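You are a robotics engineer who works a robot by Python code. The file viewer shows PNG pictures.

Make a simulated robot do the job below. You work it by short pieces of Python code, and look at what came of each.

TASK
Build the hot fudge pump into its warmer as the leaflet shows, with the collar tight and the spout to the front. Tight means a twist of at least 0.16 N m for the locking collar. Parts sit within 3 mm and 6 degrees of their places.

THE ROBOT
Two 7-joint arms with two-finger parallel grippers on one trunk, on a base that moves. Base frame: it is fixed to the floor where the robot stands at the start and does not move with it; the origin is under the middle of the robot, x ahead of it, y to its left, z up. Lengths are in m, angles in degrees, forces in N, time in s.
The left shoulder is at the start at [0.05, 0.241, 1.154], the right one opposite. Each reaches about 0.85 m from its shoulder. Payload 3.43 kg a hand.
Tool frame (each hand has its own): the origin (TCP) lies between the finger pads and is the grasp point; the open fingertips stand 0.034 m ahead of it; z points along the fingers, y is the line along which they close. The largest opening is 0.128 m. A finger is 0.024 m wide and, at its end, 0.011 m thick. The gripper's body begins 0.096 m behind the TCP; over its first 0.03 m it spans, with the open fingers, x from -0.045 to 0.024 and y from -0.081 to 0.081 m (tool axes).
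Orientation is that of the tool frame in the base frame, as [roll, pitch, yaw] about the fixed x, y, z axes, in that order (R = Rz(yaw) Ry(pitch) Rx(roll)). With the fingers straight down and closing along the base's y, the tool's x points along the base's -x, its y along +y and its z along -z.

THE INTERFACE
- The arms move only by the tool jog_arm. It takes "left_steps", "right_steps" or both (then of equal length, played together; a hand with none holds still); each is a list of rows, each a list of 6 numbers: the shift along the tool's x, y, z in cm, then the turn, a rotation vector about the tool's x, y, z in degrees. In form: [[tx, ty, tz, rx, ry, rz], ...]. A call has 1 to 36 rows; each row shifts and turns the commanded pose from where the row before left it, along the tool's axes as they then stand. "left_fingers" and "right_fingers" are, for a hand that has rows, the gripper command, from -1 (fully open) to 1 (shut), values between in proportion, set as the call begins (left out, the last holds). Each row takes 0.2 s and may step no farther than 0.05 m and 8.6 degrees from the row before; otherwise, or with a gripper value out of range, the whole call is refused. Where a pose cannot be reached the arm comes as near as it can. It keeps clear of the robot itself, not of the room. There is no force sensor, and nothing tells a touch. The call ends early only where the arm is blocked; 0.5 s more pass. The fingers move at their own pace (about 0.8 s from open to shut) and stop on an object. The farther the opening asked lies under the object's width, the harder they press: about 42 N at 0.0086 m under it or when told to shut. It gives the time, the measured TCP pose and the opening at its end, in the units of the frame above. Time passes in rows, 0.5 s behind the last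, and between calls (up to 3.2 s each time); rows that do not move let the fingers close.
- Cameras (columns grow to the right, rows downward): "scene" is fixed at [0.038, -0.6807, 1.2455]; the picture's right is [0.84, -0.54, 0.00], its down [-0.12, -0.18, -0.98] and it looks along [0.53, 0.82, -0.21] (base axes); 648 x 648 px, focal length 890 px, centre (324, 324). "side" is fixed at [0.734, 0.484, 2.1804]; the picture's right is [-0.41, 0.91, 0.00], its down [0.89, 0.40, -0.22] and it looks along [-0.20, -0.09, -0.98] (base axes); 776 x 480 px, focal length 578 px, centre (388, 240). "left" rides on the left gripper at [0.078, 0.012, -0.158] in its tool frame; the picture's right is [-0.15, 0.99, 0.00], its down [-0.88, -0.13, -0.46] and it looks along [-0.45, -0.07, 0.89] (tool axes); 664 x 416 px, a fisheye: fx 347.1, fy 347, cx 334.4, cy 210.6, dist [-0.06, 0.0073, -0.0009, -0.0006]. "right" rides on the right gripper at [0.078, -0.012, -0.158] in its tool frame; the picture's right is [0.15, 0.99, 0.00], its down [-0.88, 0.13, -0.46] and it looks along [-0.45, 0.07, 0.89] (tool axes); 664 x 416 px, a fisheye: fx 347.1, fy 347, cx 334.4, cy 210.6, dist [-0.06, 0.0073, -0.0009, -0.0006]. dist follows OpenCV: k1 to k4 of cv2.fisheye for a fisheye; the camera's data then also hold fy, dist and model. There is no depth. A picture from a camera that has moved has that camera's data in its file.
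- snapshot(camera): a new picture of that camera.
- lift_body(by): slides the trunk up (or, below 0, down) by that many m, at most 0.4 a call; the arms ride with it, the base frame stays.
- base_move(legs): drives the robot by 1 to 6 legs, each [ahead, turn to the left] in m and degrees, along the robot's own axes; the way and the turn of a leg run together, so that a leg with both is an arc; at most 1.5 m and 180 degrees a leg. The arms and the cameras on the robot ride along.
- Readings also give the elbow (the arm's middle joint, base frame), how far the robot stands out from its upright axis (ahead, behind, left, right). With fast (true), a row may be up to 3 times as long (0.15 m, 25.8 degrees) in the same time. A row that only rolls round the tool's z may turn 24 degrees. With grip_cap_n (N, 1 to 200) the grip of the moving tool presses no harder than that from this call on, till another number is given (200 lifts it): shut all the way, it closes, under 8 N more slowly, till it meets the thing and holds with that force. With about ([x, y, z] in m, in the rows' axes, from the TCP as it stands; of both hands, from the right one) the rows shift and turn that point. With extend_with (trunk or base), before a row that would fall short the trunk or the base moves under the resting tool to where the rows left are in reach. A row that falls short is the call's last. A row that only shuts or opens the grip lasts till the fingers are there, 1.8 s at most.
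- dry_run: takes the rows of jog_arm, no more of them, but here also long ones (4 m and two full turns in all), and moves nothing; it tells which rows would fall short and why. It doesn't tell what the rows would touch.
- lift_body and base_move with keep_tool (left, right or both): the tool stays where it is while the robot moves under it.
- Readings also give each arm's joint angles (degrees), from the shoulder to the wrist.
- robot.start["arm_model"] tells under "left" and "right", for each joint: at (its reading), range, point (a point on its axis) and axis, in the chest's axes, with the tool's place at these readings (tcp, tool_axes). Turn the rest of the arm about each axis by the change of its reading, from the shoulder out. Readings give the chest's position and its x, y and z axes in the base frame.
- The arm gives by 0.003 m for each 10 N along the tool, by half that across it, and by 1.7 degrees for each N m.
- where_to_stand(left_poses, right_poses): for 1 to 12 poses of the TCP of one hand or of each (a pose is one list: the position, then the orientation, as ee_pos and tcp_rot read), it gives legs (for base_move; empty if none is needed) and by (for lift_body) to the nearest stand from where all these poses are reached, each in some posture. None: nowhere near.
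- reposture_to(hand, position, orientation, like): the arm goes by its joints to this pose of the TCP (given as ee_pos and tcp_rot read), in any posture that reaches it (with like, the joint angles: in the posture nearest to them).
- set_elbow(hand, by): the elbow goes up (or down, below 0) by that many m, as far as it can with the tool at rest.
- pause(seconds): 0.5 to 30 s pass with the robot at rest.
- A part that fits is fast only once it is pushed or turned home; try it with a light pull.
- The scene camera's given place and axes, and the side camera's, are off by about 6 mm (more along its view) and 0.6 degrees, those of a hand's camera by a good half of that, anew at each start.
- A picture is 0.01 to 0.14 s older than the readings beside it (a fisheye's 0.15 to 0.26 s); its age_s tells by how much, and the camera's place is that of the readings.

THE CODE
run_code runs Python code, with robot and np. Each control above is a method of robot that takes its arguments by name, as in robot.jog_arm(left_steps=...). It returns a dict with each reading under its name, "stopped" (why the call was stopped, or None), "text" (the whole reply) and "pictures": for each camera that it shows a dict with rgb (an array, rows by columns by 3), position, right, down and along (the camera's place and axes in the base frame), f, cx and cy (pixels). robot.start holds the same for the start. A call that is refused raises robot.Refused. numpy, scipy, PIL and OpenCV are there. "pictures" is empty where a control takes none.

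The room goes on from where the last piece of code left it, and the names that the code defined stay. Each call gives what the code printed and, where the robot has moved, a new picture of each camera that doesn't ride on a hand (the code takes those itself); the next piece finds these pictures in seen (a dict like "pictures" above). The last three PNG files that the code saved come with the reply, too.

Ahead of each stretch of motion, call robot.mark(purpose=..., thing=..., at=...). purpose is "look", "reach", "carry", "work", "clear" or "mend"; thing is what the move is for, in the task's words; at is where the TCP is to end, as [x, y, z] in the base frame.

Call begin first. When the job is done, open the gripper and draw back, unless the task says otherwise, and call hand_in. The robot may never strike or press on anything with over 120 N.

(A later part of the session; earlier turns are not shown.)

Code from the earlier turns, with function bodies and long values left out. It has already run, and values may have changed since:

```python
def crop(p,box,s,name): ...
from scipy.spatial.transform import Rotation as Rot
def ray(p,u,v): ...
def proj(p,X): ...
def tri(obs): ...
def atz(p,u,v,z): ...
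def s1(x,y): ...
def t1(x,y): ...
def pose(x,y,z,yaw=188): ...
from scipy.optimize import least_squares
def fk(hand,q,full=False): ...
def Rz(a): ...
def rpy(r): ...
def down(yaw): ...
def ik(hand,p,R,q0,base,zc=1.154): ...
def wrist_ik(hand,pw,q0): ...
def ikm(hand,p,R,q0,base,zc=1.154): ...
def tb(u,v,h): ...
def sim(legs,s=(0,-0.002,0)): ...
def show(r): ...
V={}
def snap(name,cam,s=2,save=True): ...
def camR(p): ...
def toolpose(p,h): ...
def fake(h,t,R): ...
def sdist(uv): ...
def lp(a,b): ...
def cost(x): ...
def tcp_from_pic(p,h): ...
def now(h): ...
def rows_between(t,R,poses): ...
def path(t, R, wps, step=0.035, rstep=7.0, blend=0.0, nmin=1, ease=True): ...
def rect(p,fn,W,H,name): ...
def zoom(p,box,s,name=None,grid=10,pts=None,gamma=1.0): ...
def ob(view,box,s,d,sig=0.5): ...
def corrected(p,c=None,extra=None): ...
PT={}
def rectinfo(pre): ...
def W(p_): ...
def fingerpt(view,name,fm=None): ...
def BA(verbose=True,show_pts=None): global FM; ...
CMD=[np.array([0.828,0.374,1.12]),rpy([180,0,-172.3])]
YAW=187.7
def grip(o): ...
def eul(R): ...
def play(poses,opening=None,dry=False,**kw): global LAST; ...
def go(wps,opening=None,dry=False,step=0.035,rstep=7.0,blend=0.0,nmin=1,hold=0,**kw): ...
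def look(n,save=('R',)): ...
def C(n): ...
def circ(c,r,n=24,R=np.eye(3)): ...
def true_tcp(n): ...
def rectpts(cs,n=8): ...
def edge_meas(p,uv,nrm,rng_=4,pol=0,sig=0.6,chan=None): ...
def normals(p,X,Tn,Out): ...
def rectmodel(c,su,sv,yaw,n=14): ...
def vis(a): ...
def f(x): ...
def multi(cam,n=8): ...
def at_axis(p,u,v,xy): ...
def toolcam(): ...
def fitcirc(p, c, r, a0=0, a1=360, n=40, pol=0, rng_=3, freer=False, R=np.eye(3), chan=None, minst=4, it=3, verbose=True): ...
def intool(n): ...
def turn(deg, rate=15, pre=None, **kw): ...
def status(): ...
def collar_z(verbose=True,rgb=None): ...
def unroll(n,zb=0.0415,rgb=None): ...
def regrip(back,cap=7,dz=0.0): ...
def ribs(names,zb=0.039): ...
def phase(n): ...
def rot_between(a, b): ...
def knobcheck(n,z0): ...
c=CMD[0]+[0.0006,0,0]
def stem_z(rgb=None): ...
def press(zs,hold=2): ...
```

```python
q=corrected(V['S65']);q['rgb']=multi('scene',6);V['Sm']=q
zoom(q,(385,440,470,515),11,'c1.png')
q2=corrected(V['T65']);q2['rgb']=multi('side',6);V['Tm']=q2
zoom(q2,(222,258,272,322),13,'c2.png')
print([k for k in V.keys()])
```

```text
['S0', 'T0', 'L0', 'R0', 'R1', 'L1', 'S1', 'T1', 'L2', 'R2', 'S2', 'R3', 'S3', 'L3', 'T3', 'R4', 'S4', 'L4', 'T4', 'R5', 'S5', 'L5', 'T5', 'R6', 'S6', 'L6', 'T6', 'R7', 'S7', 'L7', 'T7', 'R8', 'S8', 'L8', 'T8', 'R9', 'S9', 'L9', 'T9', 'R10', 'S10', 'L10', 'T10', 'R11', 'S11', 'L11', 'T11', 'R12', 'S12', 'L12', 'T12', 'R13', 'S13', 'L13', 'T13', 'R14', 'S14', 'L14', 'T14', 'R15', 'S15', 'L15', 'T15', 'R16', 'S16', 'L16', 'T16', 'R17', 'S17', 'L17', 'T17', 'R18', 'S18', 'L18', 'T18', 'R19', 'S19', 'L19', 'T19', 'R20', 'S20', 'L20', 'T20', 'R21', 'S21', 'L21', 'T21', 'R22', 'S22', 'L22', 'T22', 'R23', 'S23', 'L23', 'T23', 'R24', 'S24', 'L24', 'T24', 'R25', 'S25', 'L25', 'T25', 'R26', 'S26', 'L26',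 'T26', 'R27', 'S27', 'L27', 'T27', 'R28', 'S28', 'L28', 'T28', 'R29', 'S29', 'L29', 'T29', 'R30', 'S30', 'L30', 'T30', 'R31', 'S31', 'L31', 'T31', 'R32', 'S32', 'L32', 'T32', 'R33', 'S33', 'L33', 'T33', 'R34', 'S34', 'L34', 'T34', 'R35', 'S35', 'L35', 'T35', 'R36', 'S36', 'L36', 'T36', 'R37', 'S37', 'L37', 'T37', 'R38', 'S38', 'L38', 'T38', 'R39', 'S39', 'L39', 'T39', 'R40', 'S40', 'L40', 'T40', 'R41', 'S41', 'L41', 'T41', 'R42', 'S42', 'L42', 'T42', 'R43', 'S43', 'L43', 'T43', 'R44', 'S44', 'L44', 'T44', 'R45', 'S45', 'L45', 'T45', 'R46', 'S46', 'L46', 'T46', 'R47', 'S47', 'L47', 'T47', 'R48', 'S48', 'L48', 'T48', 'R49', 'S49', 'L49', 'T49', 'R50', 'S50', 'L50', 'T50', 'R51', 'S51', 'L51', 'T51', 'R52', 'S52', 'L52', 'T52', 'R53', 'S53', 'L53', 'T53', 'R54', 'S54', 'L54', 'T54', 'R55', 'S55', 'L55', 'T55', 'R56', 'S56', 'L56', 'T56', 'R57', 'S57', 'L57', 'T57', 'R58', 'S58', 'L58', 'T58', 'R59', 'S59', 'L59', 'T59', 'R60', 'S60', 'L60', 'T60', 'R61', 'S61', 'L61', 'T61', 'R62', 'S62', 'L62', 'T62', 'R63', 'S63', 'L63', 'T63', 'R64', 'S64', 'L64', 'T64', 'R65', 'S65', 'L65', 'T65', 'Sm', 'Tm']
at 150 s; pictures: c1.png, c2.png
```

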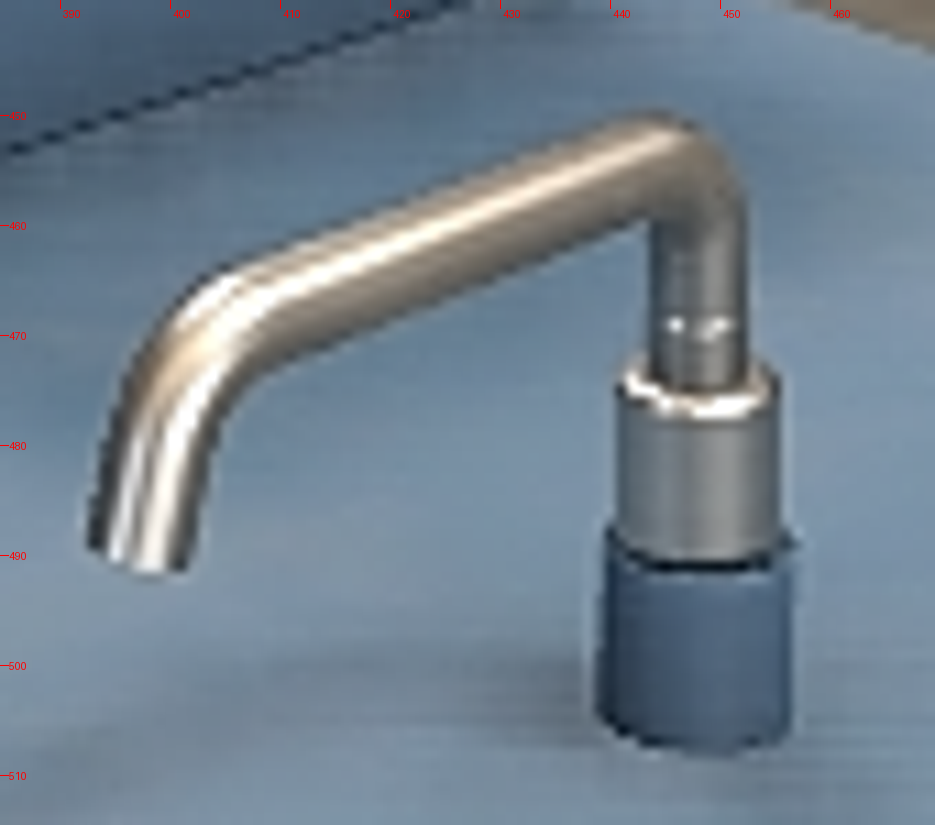

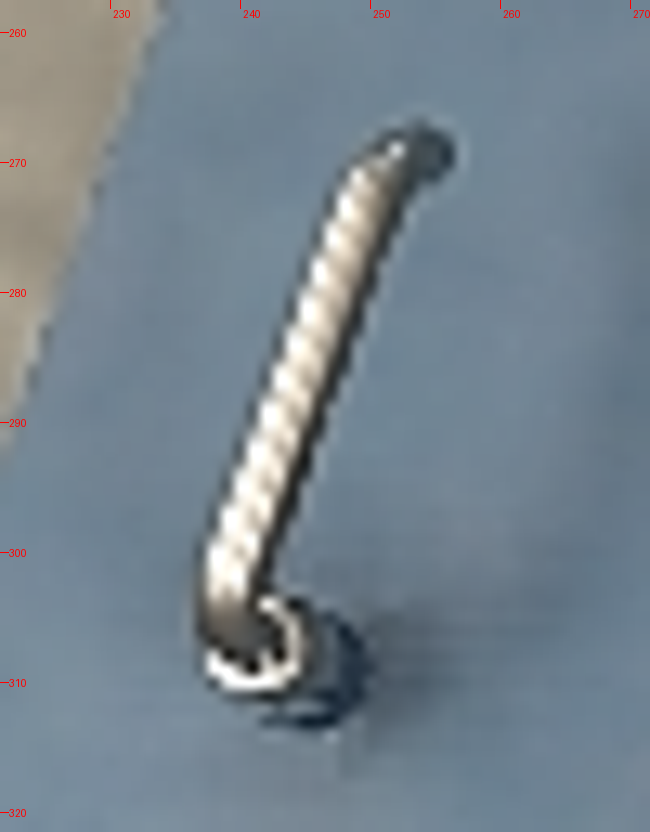

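```python
q=V['Sm'];q['rgb']=multi('scene',12);im=q['rgb'].astype(float)
np.set_printoptions(linewidth=220)
bl=im[...,2]-im[...,0]
for v in range(458,508,2):
    print(v,np.round(bl[v,436:460]).astype(int))
print()
g=im.mean(2)
for v in range(458,508,2):
    print(v,np.round(g[v,436:460]).astype(int))
print(proj(q,[[0.7396,0.1125,z] for z in (0.79,0.81,0.83,0.85,0.86)]))
```

```text
458 [-20 -17 -15 -14 -11 -10  -7  -6  -5  -4  -3  -2  -3  -4  -5  -2  12  31  41  43  42  42  41  40]
460 [-10  -7  -5   0   6  13  18  20  16  12   8   6   3   0  -3   0  11  30  42  44  43  42  41  39]
462 [12 20 27 35 40 42 43 36 25 17 12  8  3  0 -2  0 11 31 42 44 44 43 41 41]
464 [42 44 46 45 46 45 43 37 27 18 13  9  5  2  0  1 12 30 41 43 42 42 42 42]
466 [45 44 44 44 45 45 44 37 27 19 16 11  6  2  0  2 13 29 38 39 39 40 41 41]
468 [44 43 44 44 44 44 42 36 25 17 11  7  3 -1 -3 -1 10 26 36 40 39 39 39 38]
470 [45 43 43 44 44 43 39 31 20 13  9  5  1 -3 -3  0 12 27 38 42 41 41 41 41]
472 [45 44 44 43 38 28 16  9  9 10  9  6  1 -2 -2 -1  2 10 23 35 42 44 44 44]
474 [ 44  44  44  41  30   9  -8 -10  -6  -2   0  -1  -4  -5  -7  -8 -11 -15 -10   9  31  43  45  45]
476 [ 44  44  44  42  34  21   7  -2 -10  -2 -18 -21 -23 -20   0   0   0 -12  -6  12  31  43  44  44]
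478 [44 44 43 42 36 28 22 19 16 12  7  1 -2 -3 -1  1  3  7 12 20 33 39 42 41]
480 [44 44 44 42 35 28 23 21 19 18 15 12  9  5  3  4  6  9 13 20 31 37 39 39]
482 [44 43 43 40 35 28 23 20 18 17 16 12  9  5  3  4  6  9 13 21 31 37 39 41]
484 [43 43 42 41 35 27 23 20 18 16 14 12  8  5  4  4  7 11 14 22 34 40 42 42]
486 [42 42 42 40 34 27 22 20 19 16 15 12  8  5  4  4  6  8 12 21 34 42 43 43]
488 [43 43 42 38 31 24 21 19 18 17 15 11  7  4  4  3  5  9 13 21 31 40 43 45]
490 [42 42 41 39 35 30 26 22 19 18 16 13 11  8  8  9 12 16 21 28 36 41 44 44]
492 [41 42 41 40 39 38 38 37 36 36 36 36 35 34 34 34 37 40 43 44 45 45 44 43]
494 [40 40 40 38 37 37 38 41 43 44 45 45 46 46 46 45 46 47 47 47 46 44 42 42]
496 [38 38 37 36 35 35 36 38 40 42 42 44 44 44 43 44 44 44 46 46 44 42 40 39]
498 [35 36 35 34 33 33 35 37 39 41 42 43 43 43 43 43 43 44 44 45 44 40 39 38]
500 [31 31 31 31 32 33 35 36 38 39 40 42 42 42 42 42 42 43 43 44 42 39 36 36]
502 [28 28 28 28 30 31 33 35 37 39 39 41 42 41 40 40 40 41 42 43 42 38 37 36]
504 [27 26 26 26 27 30 31 34 36 38 38 39 40 41 40 40 39 40 42 42 40 39 37 37]
506 [28 27 26 26 27 28 30 31 33 35 37 37 38 37 38 37 37 37 37 38 37 36 36 37]

458 [124 124 118 111 104 105 100  91  91  85  85  83  94 105 106  95  97 125 123 125 125 125 125 128]
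460 [100  94  90  84  74  67 103 124  64  68  71  75  87  97 114 108  84 129 127 127 127 129 130 132]
462 [ 76 103 116 134 131 128 130 127  66  76  81  80  97 127 133 106  85 134 129 131 131 132 132 134]
464 [126 127 126 127 131 130 132 127  66  79  97  90 102 135 135 104  80 139 132 134 135 135 136 138]
466 [127 128 128 129 129 130 131 130  68  89 106  96 105 136 132 101  74 152 141 141 142 142 142 143]
468 [128 129 131 131 131 132 137 122  73  82  98  89 102 126 129 100  77 143 146 144 144 146 145 146]
470 [130 131 132 133 133 132 137 120  72  84 122 105 142 192 148  94  66 146 150 148 149 148 147 145]
472 [134 135 135 135 136 130 145 142  61  83 107  97 109 137 136  96  66 128 142 150 146 146 146 147]
474 [140 140 138 138 140 143 244 141  70  58  99  92 105 137 133  84  78 152 118  82 156 149 148 148]
476 [140 141 140 143 144  82  82  85 171 254 203 212 181 189 255 255 255 222 134  88 159 148 148 148]
478 [142 142 142 144 145  90  98 103 107 111 106 100 107 116 120 122 112 103  98  92 162 150 151 149]
480 [144 145 145 147 146  89  96 105 114 123 120 116 125 138 148 146 130 113 100  91 162 150 150 150]
482 [145 144 144 146 147  91 100 106 115 124 120 113 124 137 146 145 128 111 101  94 160 151 150 150]
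484 [146 146 145 147 148  90 100 107 116 127 121 116 124 138 147 145 130 112 101  94 159 149 149 148]
486 [145 145 144 148 153  88  97 105 118 126 121 117 126 138 147 144 127 110  99  93 163 149 148 147]
488 [144 144 148 145  50 103 101 106 115 125 121 115 124 136 144 144 124 107 101  95  94 164 149 146]
490 [143 142 149 128  69  80  39  54  97 113 133 122 132 142 147 136 107  71  55  88 109 142 147 143]
492 [141 141 148 131  52  64  74  86 110 105 116 127 110 113 112 111 134 142 130 107  93 131 147 142]
494 [138 138 151 104  49  66  71  76  86  91  94  97 102 104 106 108 106 101 100  96  93 128 144 141]
496 [132 134 149 105  47  63  68  78  84  88  91  94  99 101 102 103 102 101 100  96  87 142 140 140]
498 [128 130 147 105  49  65  68  77  84  86  90  93  99 100 103 102 100 100  98  95  84 139 138 138]
500 [110 112 132  73  50  63  67  74  80  84  88  92  97 100 103 103  98  98  96  93  81 139 134 133]
502 [111 112 123  66  50  60  65  72  78  82  85  89  94  96 100  99  97  96  96  92  80 133 133 133]
504 [112 111 117  57  44  60  67  70  78  81  85  87  94  97 100  98  95  94  93  94  77 128 133 132]
506 [115 115 114 120 119  24  49  60  75  78  82  84  90  92  94  94  91  89  86  78  89 132 129 131]
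[[447.3728 505.2318]
 [447.7248 490.4876]
 [448.0794 475.6365]
 [448.4366 460.6773]
 [448.6161 453.1568]]
at 150 s; pictures: none, as the robot has not moved
```

```python
V['Tm']['rgb']=multi('side',12)
# chroma centroid of pipe across columns (scene) / rows (side)
im=V['Sm']['rgb'].astype(float);bl=im[...,2]-im[...,0]
P1=[]
for u in range(410,440,3):
    v0=int(round(468.3+(u-406.5)*(454.7-468.3)/(442-406.5)))
    pr=bl[v0-9:v0+10,u];bg=(pr[:2].mean()+pr[-2:].mean())/2;w=np.clip((bg-pr)/(bg+12),0,1)
    P1.append((u,v0-9+np.sum(np.arange(19)*w)/w.sum(),w.sum()))
P1=np.array(P1);print(P1.round(2))
im=V['Tm']['rgb'].astype(float);bl=im[...,2]-im[...,0]
P2=[]
for v in range(277,300,2):
    u0=int(round(250.3+(v-274)*(239.2-250.3)/(27)))
    pr=bl[v,u0-7:u0+8];bg=(pr[:2].mean()+pr[-2:].mean())/2;w=np.clip((bg-pr)/(bg+3),0,1)
    P2.append((u0-7+np.sum(np.arange(15)*w)/w.sum(),v,w.sum()))
P2=np.array(P2);print(P2.round(2))
def line_res(x):
    a=np.array([0.70,x[0],x[1]]);d=np.array([np.cos(x[2])*np.cos(x[3]),np.sin(x[2])*np.cos(x[3]),np.sin(x[3])])
    out=[]
    for cam,P in ((V['Sm'],P1),(V['Tm'],P2)):
        uv=proj(cam,[a-0.03*d,a+0.03*d]);t=uv[1]-uv[0];t/=np.linalg.norm(t);n=np.array([-t[1],t[0]])
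        out+=list((P[:,:2]-uv[0])@n)
    return np.array(out)
s=least_squares(line_res,[0.107,0.86,0.13,0.1]);print(s.x[:2],np.degrees(s.x[2:]),np.abs(s.fun).mean())
```

```text
[[410.   467.37  10.83]
 [413.   466.17  10.64]
 [416.   465.    10.56]
 [419.   463.91  10.74]
 [422.   462.69  10.62]
 [425.   461.51  10.62]
 [428.   460.32  10.75]
 [431.   459.04  10.57]
 [434.   457.77  10.54]
 [437.   456.57  10.32]]
[[248.24 277.     5.99]
 [247.63 279.     5.93]
 [246.9  281.     5.92]
 [246.17 283.     5.97]
 [245.31 285.     6.06]
 [244.68 287.     6.14]
 [243.96 289.     6.16]
 [243.26 291.     6.2 ]
 [242.44 293.     6.31]
 [241.84 295.     6.32]
 [241.2  297.     6.43]
 [240.48 299.     6.38]]
[0.1067 0.8604] [8.233  1.7511] 0.050454844834476195
at 150 s; pictures: none, as the robot has not moved
```

```python
robot.mark(purpose='clear',thing='knob',at=[0.6614,0.6168,1.0703])
play([(np.array([0.6614,0.6168,1.0703]),CMD[1])])
play([(CMD[0].copy(),CMD[1].copy())],opening=0.058)
print('stem',stem_z())
look(66,save=())
zoom(V['S66'],(130,230,290,350),5,'c1.png')
zoom(V['L66'],(10,0,200,210),4,'c2.png')
RS=down(188.2)@Rot.from_euler('y',-1.9,degrees=True).as_matrix()
GS=np.array([0.7396,0.1125,0.8316])-RS[:,2]*0.0358+RS[:,0]*0.002
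print(RS,GS)
go([((0.6614,0.6168,1.125),YAW),((0.70,0.33,1.07),YAW),(GS-RS[:,2]*0.10,RS),(GS,RS)],blend=0.03,dry=True)
```

```text
rows 1 t 150.9 stopped None pos [0.66   0.6167 1.0704] err mm [-1.4 -0.1  0.1] rot err [ 0.13 -0.19 -0.3 ] open 0.0422 q [107.2, 12.5, -95.4, 83.7, 106.7, -90.2, 85.0] chest [0.2265, 0.454, 1.2102]
rows 1 t 151.7 stopped None pos [0.6601 0.6165 1.0705] err mm [-1.3 -0.3  0.2] rot err [ 0.13 -0.19 -0.3 ] open 0.0579 q [107.2, 12.5, -95.4, 83.6, 106.7, -90.2, 85.0] chest [0.2265, 0.454, 1.2102]
stem 1.0244319719985298
pic tcp [0.6609 0.6156 1.0703] minus cmd [-0.5 -1.2 -0. ] [ 0.1  -0.1  -0.21]
[[-0.9892 -0.1426  0.0328]
 [-0.1426  0.9898  0.0047]
 [-0.0332  0.     -0.9995]] [0.7364 0.112  0.8673]
21 every row is in reach
at 152 s; pictures: scene, side, c1.png, c2.png
```

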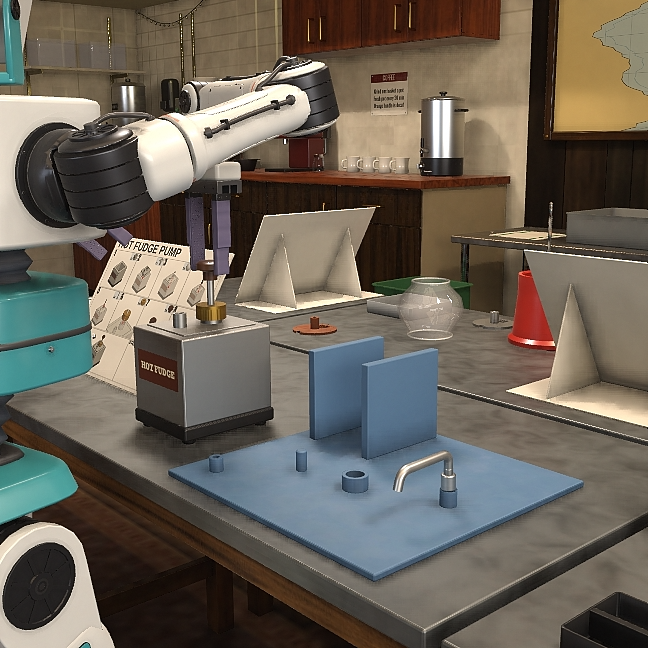

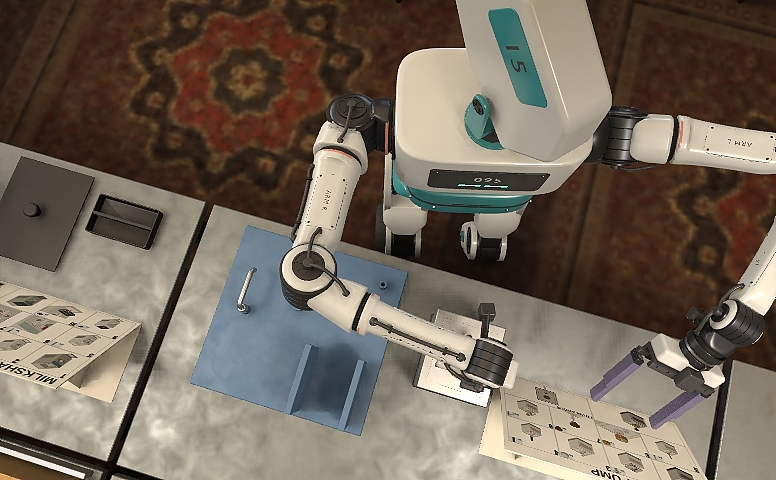

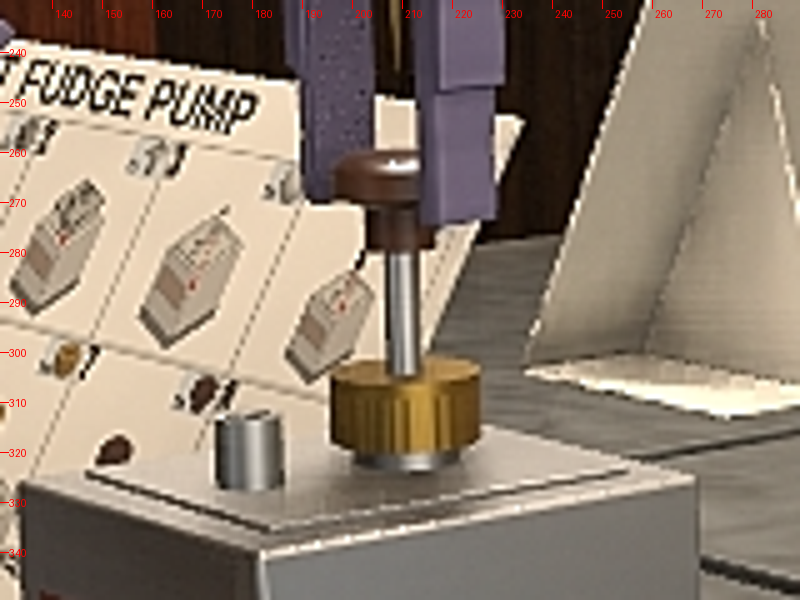

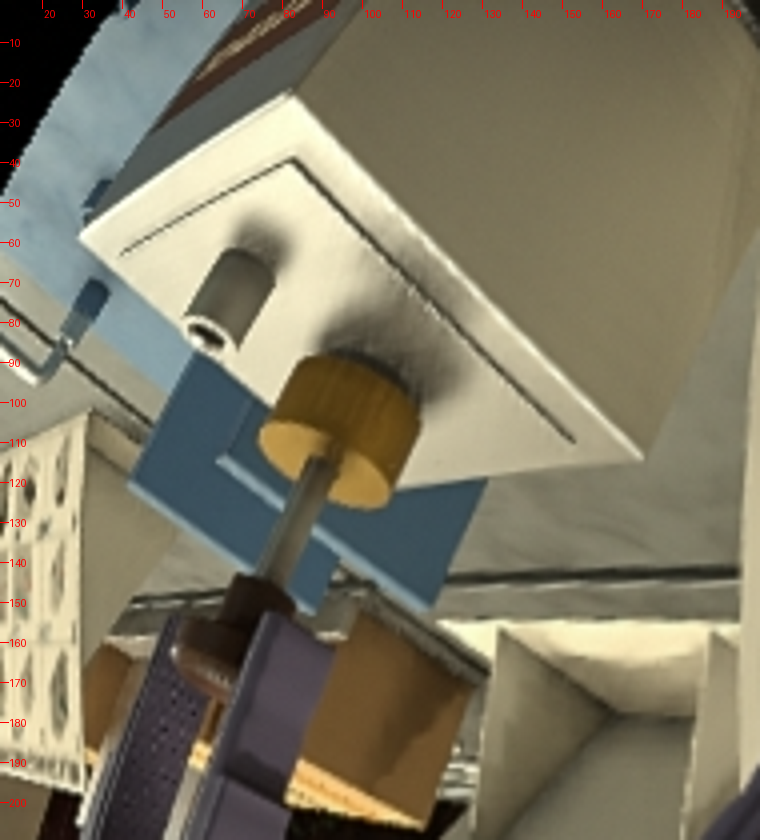

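```python
robot.mark(purpose='reach',thing='spout',at=[float(x) for x in GS.round(4)])
go([((0.6614,0.6168,1.135),YAW),((0.705,0.30,1.06),YAW),(GS-RS[:,2]*0.115,RS),(GS-RS[:,2]*0.05,RS)],blend=0.025,hold=1)
look(67,save=('R',))
zoom(V['S67'],(385,390,490,515),7,'c1.png')
zoom(V['R67'],(250,130,430,400),3.5,'c2.png')
```

```text
rows 21 t 156.2 stopped None pos [0.7302 0.1103 0.9171] err mm [-4.6 -1.5 -0.2] rot err [ 0.08  0.11 -0.3 ] open 0.0579 q [94.2, 95.8, -103.5, 108.1, 86.0, -79.7, 26.9] chest [0.2276, 0.4536, 1.2065]
pic tcp [0.7312 0.11   0.9183] minus cmd [-3.6 -1.8  1.1] [ 0.08  0.19 -0.39]
at 156 s; pictures: scene, side, R67.png, c1.png, c2.png
```

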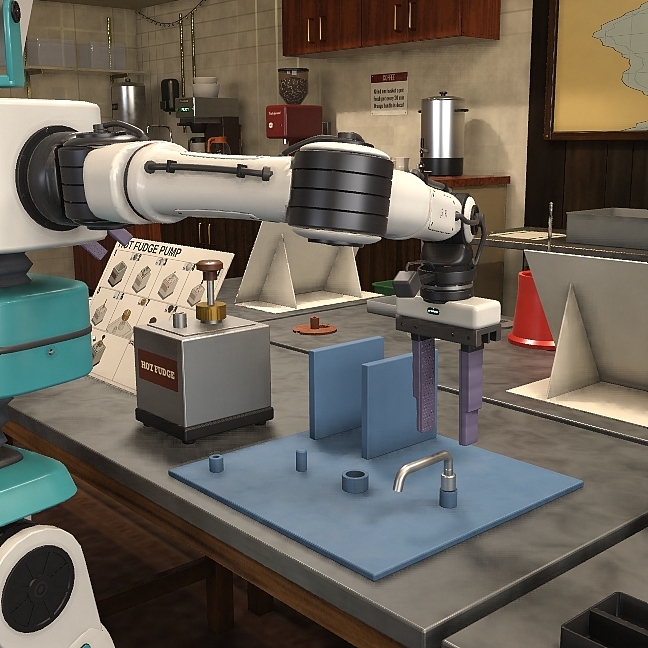

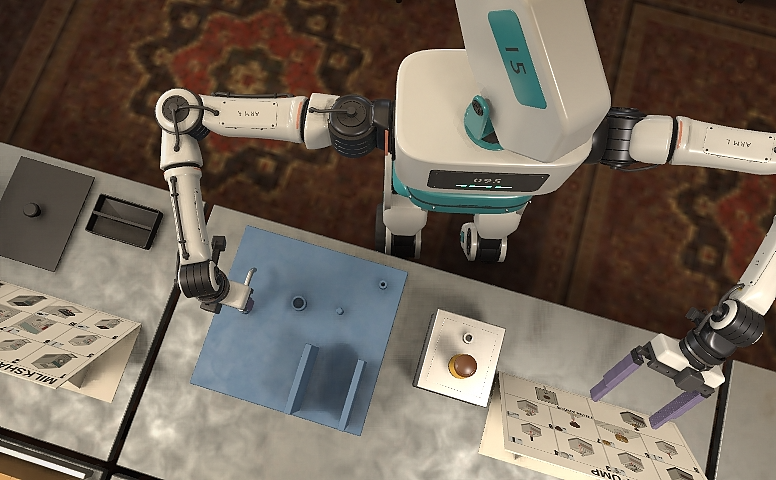

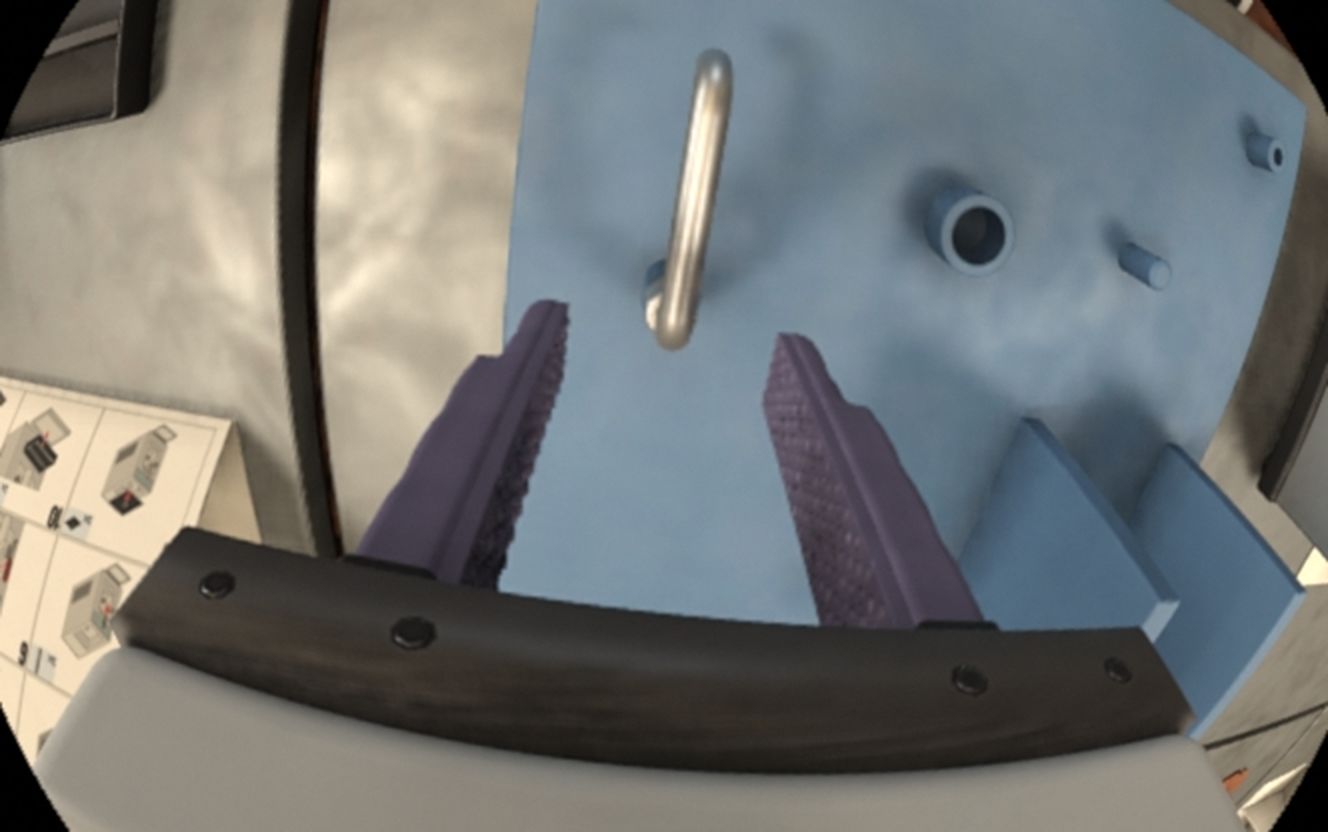

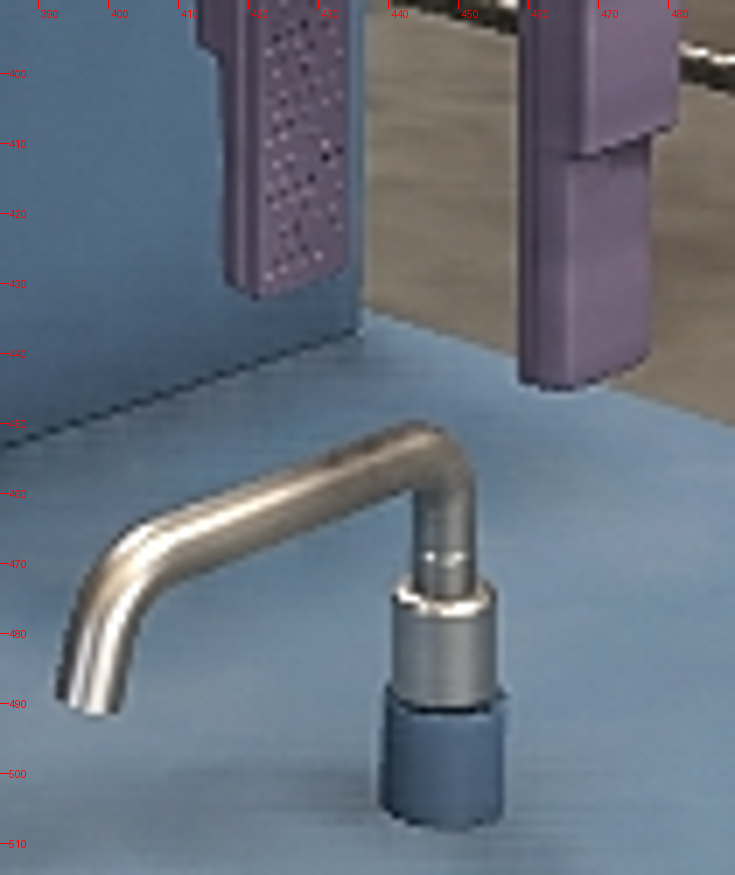

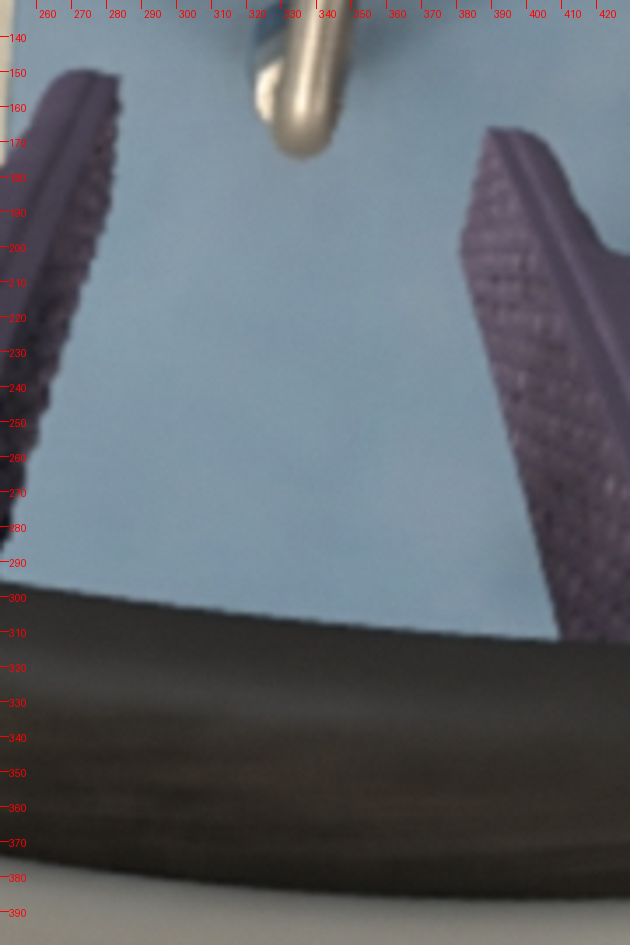

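```python
cr=C('R67')
H=np.array([0.7396,0.1125,0.8316]);ax=-RS[:,2];fw=RS[:,0];sd=RS[:,1]
pts=[]
for s_ in np.linspace(0.0,0.08,9):
    for e in (-1,1): pts.append(H+ax*0.030+fw*s_+sd*0.006*e)
for a in np.radians(np.arange(0,360,20)): pts.append(H+0.0092*(np.cos(a)*fw+np.sin(a)*sd))
pts.append(H+ax*0.030-fw*0.004+ax*0.002)
zoom(V['R67'],(300,15,390,185),6,'c1.png',pts=proj(cr,np.array(pts)))
p=intool('R67');im=p['rgb'].astype(float);bl=im[...,2]-im[...,0]
for v in range(60,130,10):
    pr=bl[v,322:372];bg=(pr[:3].mean()+pr[-3:].mean())/2;w=np.clip((bg-pr)/(bg*0.9),0,1);w[w<0.2]=0;uc=322+np.sum(np.arange(50)*w)/w.sum()
    print(v,round(uc,2),round(w.sum(),1),(atz(p,uc,v,0.0565)*1000).round(1), atz(cr,uc,v,0.8605))
```

```text
60 353.81 21.3 [67.8  2.  56.5] [0.6654 0.1031 0.8605]
70 352.14 21.3 [61.5  2.  56.5] [0.6717 0.1039 0.8605]
80 350.65 21.3 [55.2  2.1 56.5] [0.678  0.1049 0.8605]
90 348.91 21.5 [48.8  2.  56.5] [0.6843 0.1057 0.8605]
100 347.37 21.5 [42.4  2.1 56.5] [0.6906 0.1067 0.8605]
110 345.83 21.2 [36.   2.2 56.5] [0.697  0.1076 0.8605]
120 343.82 20.9 [29.5  1.9 56.5] [0.7035 0.1083 0.8605]
at 156 s; pictures: c1.png
```

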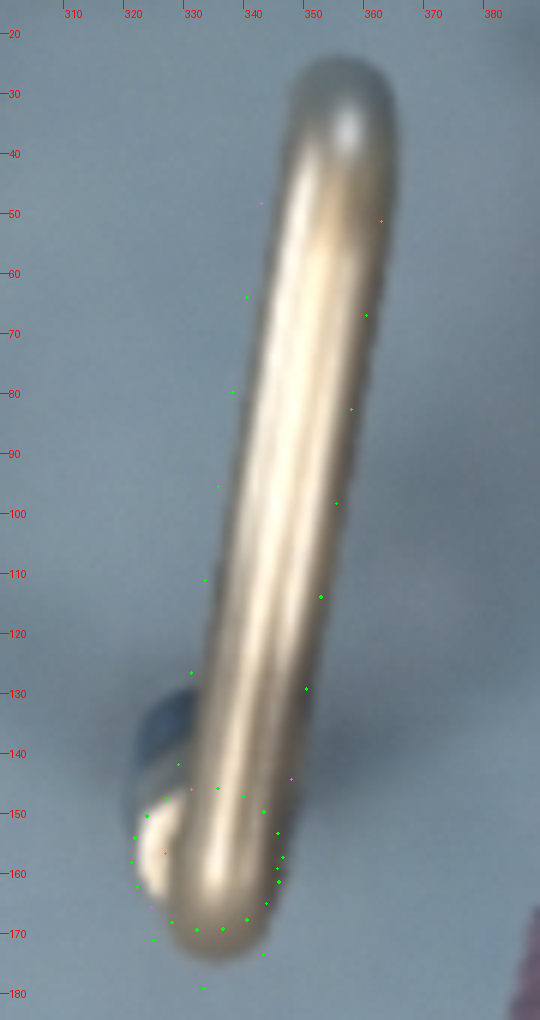

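```python
GS=GS+np.array([0.0005,0.0004,0.0005])
go([(GS,RS)],opening=0.03,step=0.02,hold=1)
look(68,save=())
zoom(V['S68'],(385,420,490,515),8,'c1.png')
zoom(V['R68'],(270,0,420,260),4,'c2.png')
p=intool('R68');im=p['rgb'].astype(float);bl=im[...,2]-im[...,0]
for v in range(60,150,15):
    pr=bl[v,322:382];bg=(pr[:3].mean()+pr[-3:].mean())/2;w=np.clip((bg-pr)/(bg*0.9),0,1);w[w<0.2]=0;uc=322+np.sum(np.arange(60)*w)/w.sum()
    print(v,round(uc,2),round(w.sum(),1),(atz(p,uc,v,0.0065)*1000).round(1))
```

```text
rows 5 t 157.4 stopped None pos [0.736  0.1121 0.8672] err mm [-0.9 -0.3 -0.6] rot err [ 0.08  0.11 -0.3 ] open 0.0301 q [88.7, 92.3, -107.7, 104.6, 84.3, -70.0, 27.5] chest [0.2277, 0.4536, 1.2065]
pic tcp [0.7378 0.1121 0.8688] minus cmd [ 0.8 -0.4  1. ] [ 0.03  0.2  -0.32]
60 359.82 27.6 [69.7  1.6  6.5]
75 357.18 27.3 [62.4  1.5  6.5]
90 354.71 27.5 [55.2  1.5  6.5]
105 352.67 28.1 [47.9  1.8  6.5]
120 349.8 27.1 [40.5  1.6  6.5]
135 347.23 27.8 [33.   1.6  6.5]
at 157 s; pictures: scene, side, c1.png, c2.png
```

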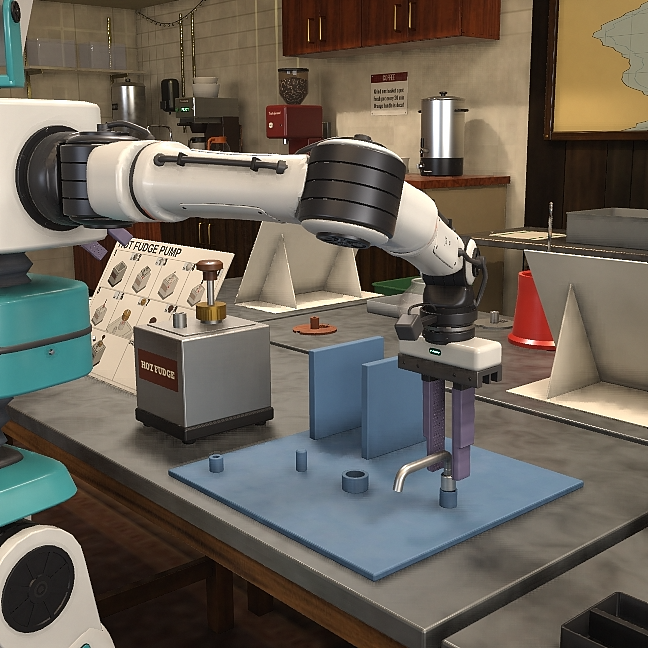

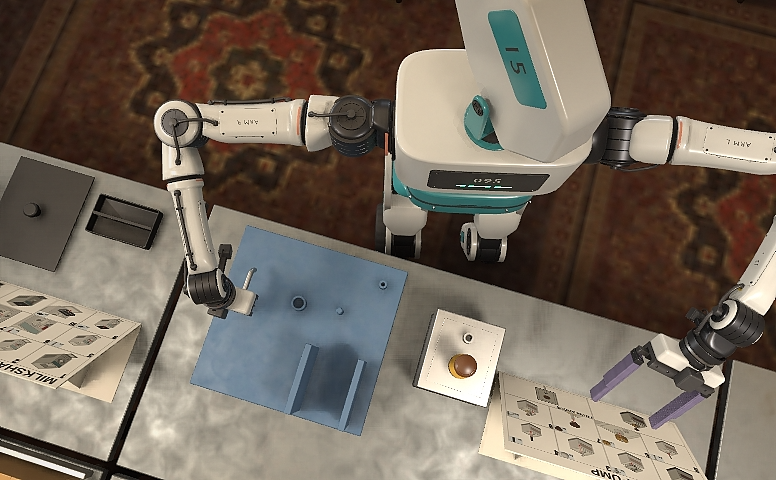

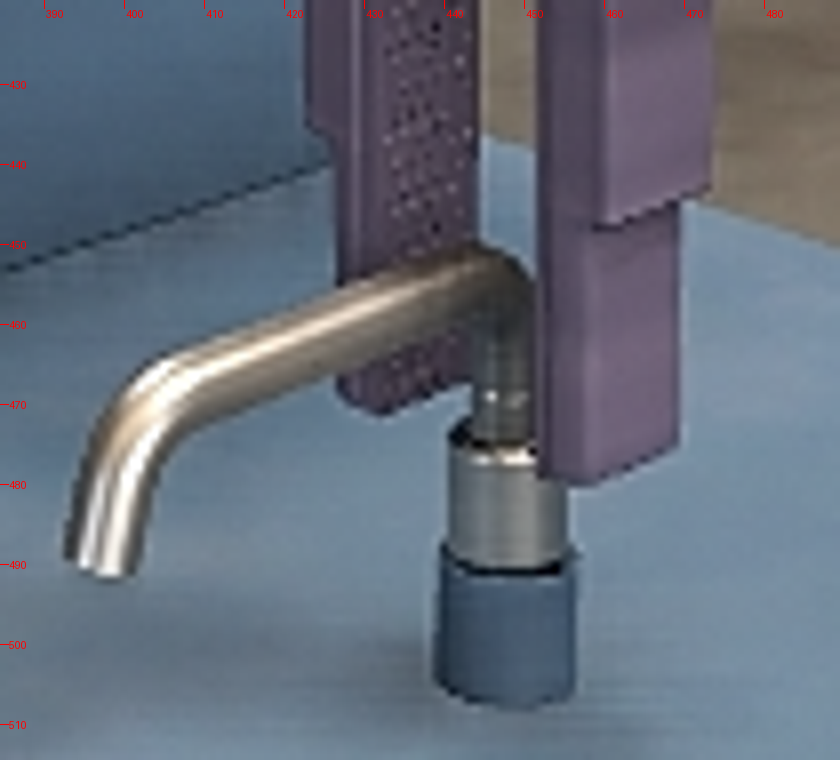

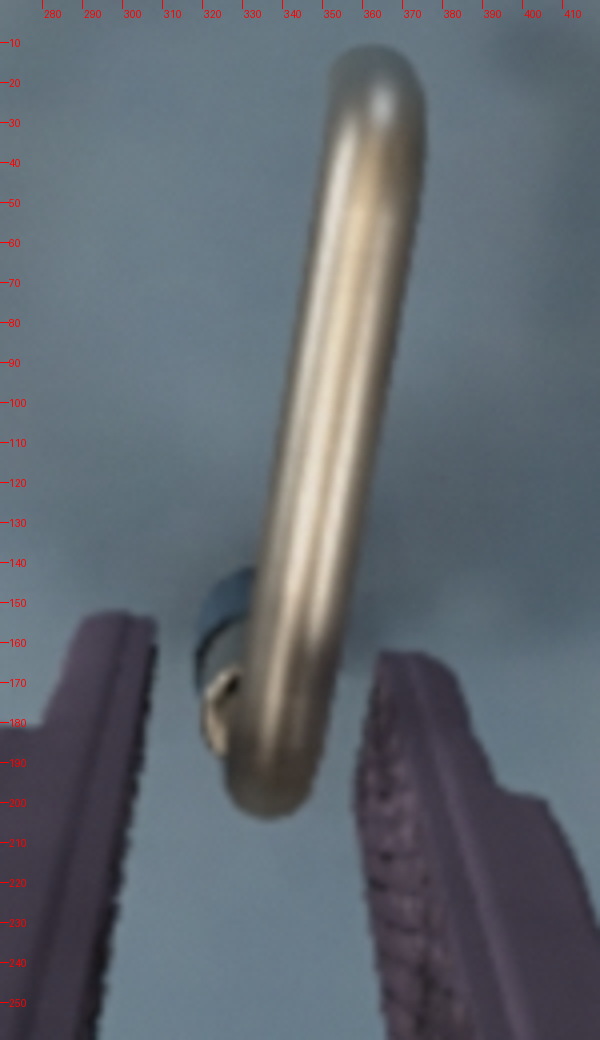

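```python
q=corrected(V['S68']);q['rgb']=multi('scene',8)
t=GS
cor=[t+RS@np.array([x,y,0.034]) for x in(0.012,-0.012) for y in(-0.026,-0.015,0.015,0.026)]
ring=[H+0.0092*(np.cos(a)*fw+np.sin(a)*sd)+ax*dz for a in np.radians(np.arange(0,360,20)) for dz in (0,-0.0185)]
zoom(q,(420,455,475,500),16,'c1.png',pts=proj(q,np.array(cor+ring)))
zoom(V['Sm'],(420,455,475,500),16,'c2.png',pts=proj(q,np.array(ring)))
```

```text
at 157 s; pictures: c1.png, c2.png
```

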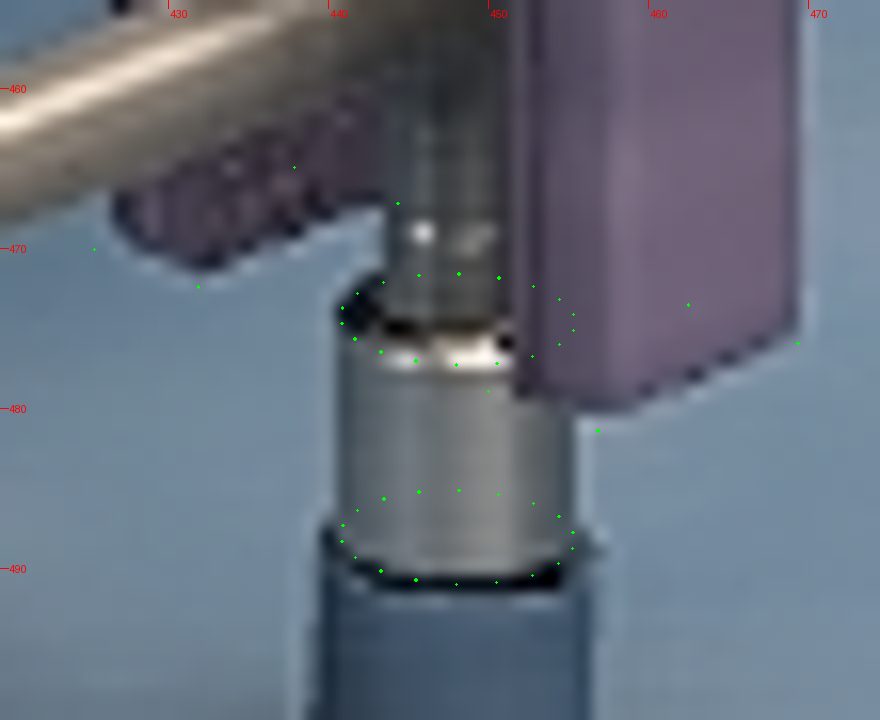

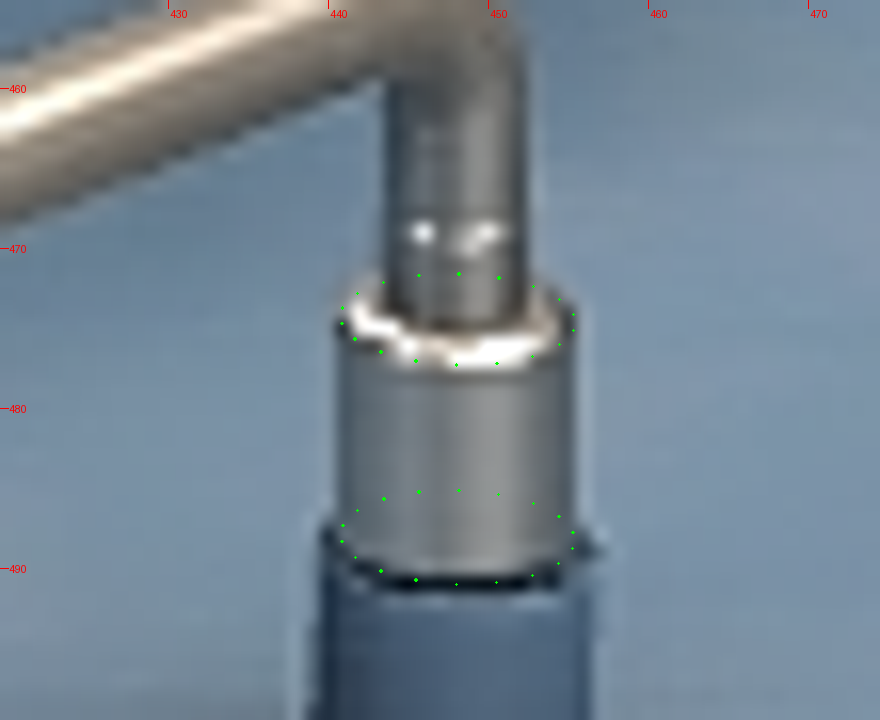

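```python
GS2=GS+RS[:,1]*0.0012
play([(GS2,RS)]*5,opening=0.0,grip_cap_n=40)
look(69,save=())
zoom(V['S69'],(385,420,490,515),8,'c1.png')
zoom(V['R69'],(270,0,420,260),4,'c2.png')
def pipe_y(n,z=0.0065):
    p=intool(n);im=p['rgb'].astype(float);bl=im[...,2]-im[...,0]
    for v in range(60,150,15):
        pr=bl[v,322:382];bg=(pr[:3].mean()+pr[-3:].mean())/2;w=np.clip((bg-pr)/(bg*0.9),0,1);w[w<0.2]=0;uc=322+np.sum(np.arange(60)*w)/w.sum()
        print(v,round(uc,2),round(w.sum(),1),(atz(p,uc,v,z)*1000).round(1))
pipe_y('R69')
```

```text
rows 5 t 158.5 stopped None pos [0.735  0.113  0.8674] err mm [-1.8 -0.6 -0.4] rot err [-0.01  0.1  -0.3 ] open 0.0107 q [88.6, 92.4, -107.7, 105.1, 84.0, -70.0, 28.0] chest [0.2277, 0.4535, 1.2065]
pic tcp [0.7354 0.1127 0.8681] minus cmd [-1.4 -0.9  0.3] [-0.01  0.09 -0.36]
60 354.98 27.8 [69.3 -0.6  6.5]
75 352.59 27.7 [62.1 -0.5  6.5]
90 350.07 27.2 [54.8 -0.6  6.5]
105 348.14 27.5 [47.6 -0.3  6.5]
120 345.64 27.3 [40.2 -0.3  6.5]
135 343.33 26.7 [32.7 -0.3  6.5]
at 159 s; pictures: scene, side, c1.png, c2.png
```

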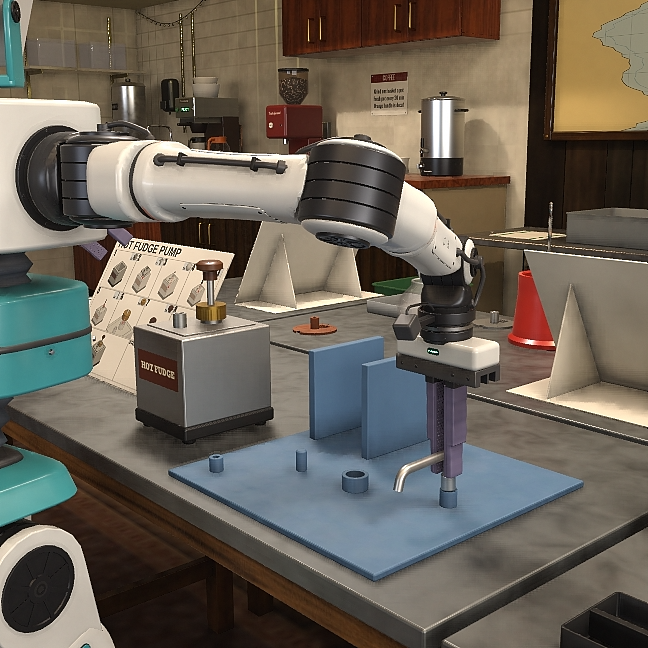

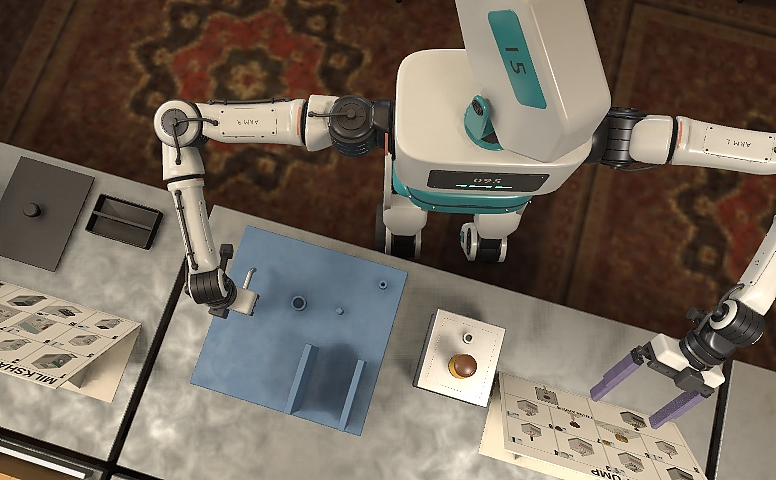

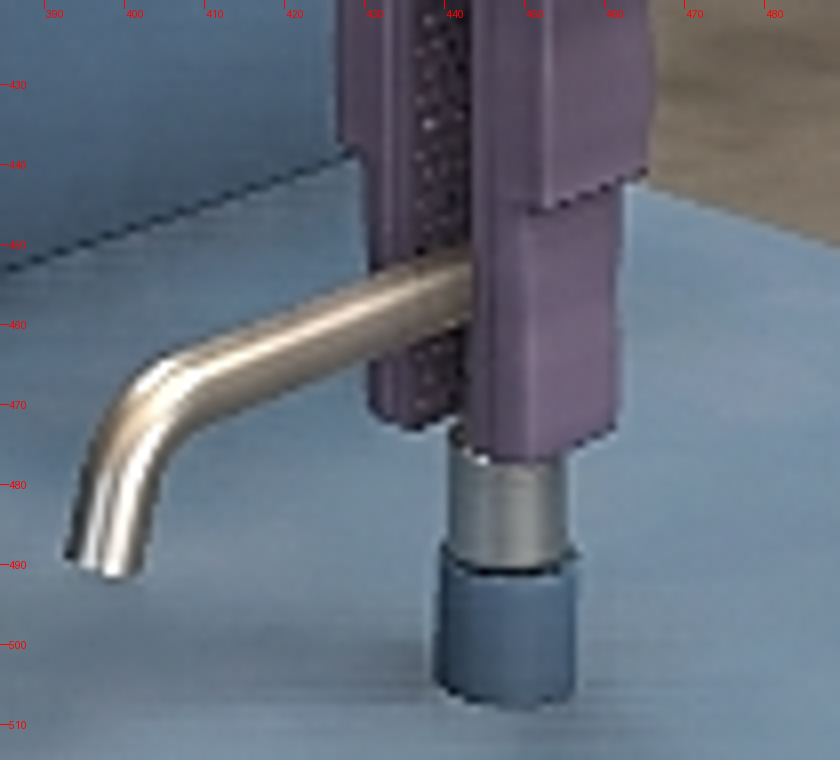

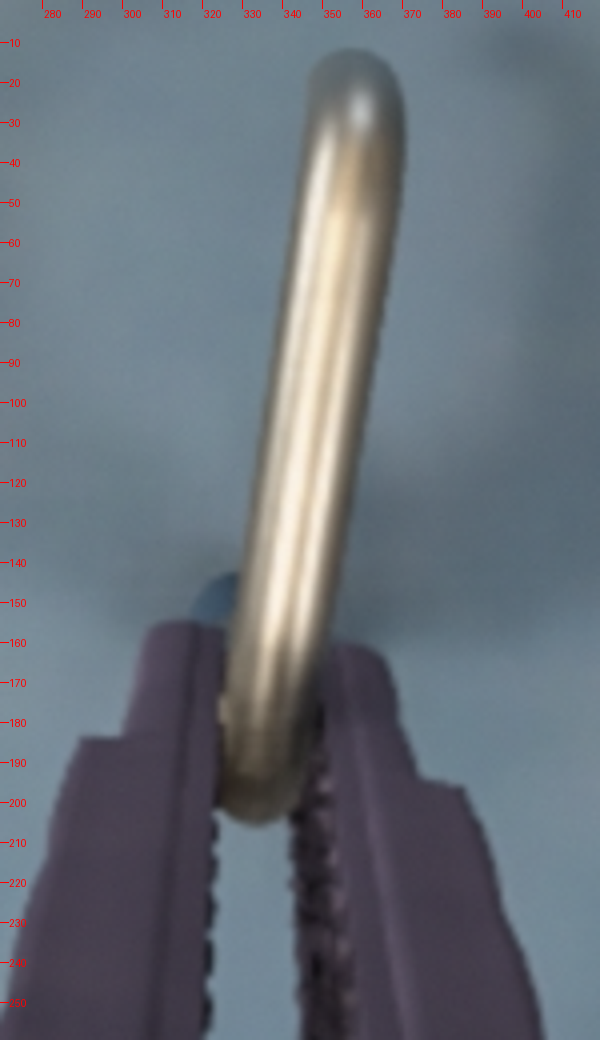

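```python
OUT=np.array([0.6016,0.6085])
robot.mark(purpose='carry',thing='spout',at=[0.5996,0.6082,1.031])
ps=[(GS2+np.array([0,0,1.0])*d-RS[:,0]*0.0002,RS) for d in (0.005,0.014,0.026,0.042)]
play(ps)
look(70,save=())
q=corrected(V['S70']);q['rgb']=multi('scene',8);V['Sm70']=q
zoom(q,(385,400,490,515),8,'c1.png')
zoom(V['R70'],(270,0,420,260),4,'c2.png')
```

```text
rows 4 t 159.8 stopped None pos [0.7336 0.1138 0.9086] err mm [-3.4  0.1 -1.2] rot err [ 0.08  0.11 -0.3 ] open 0.0107 q [91.2, 94.6, -102.5, 107.2, 85.8, -77.7, 27.3] chest [0.2277, 0.4536, 1.2065]
pic tcp [0.7363 0.1133 0.909 ] minus cmd [-0.7 -0.4 -0.9] [ 0.04  0.09 -0.35]
at 160 s; pictures: scene, side, c1.png, c2.png
```

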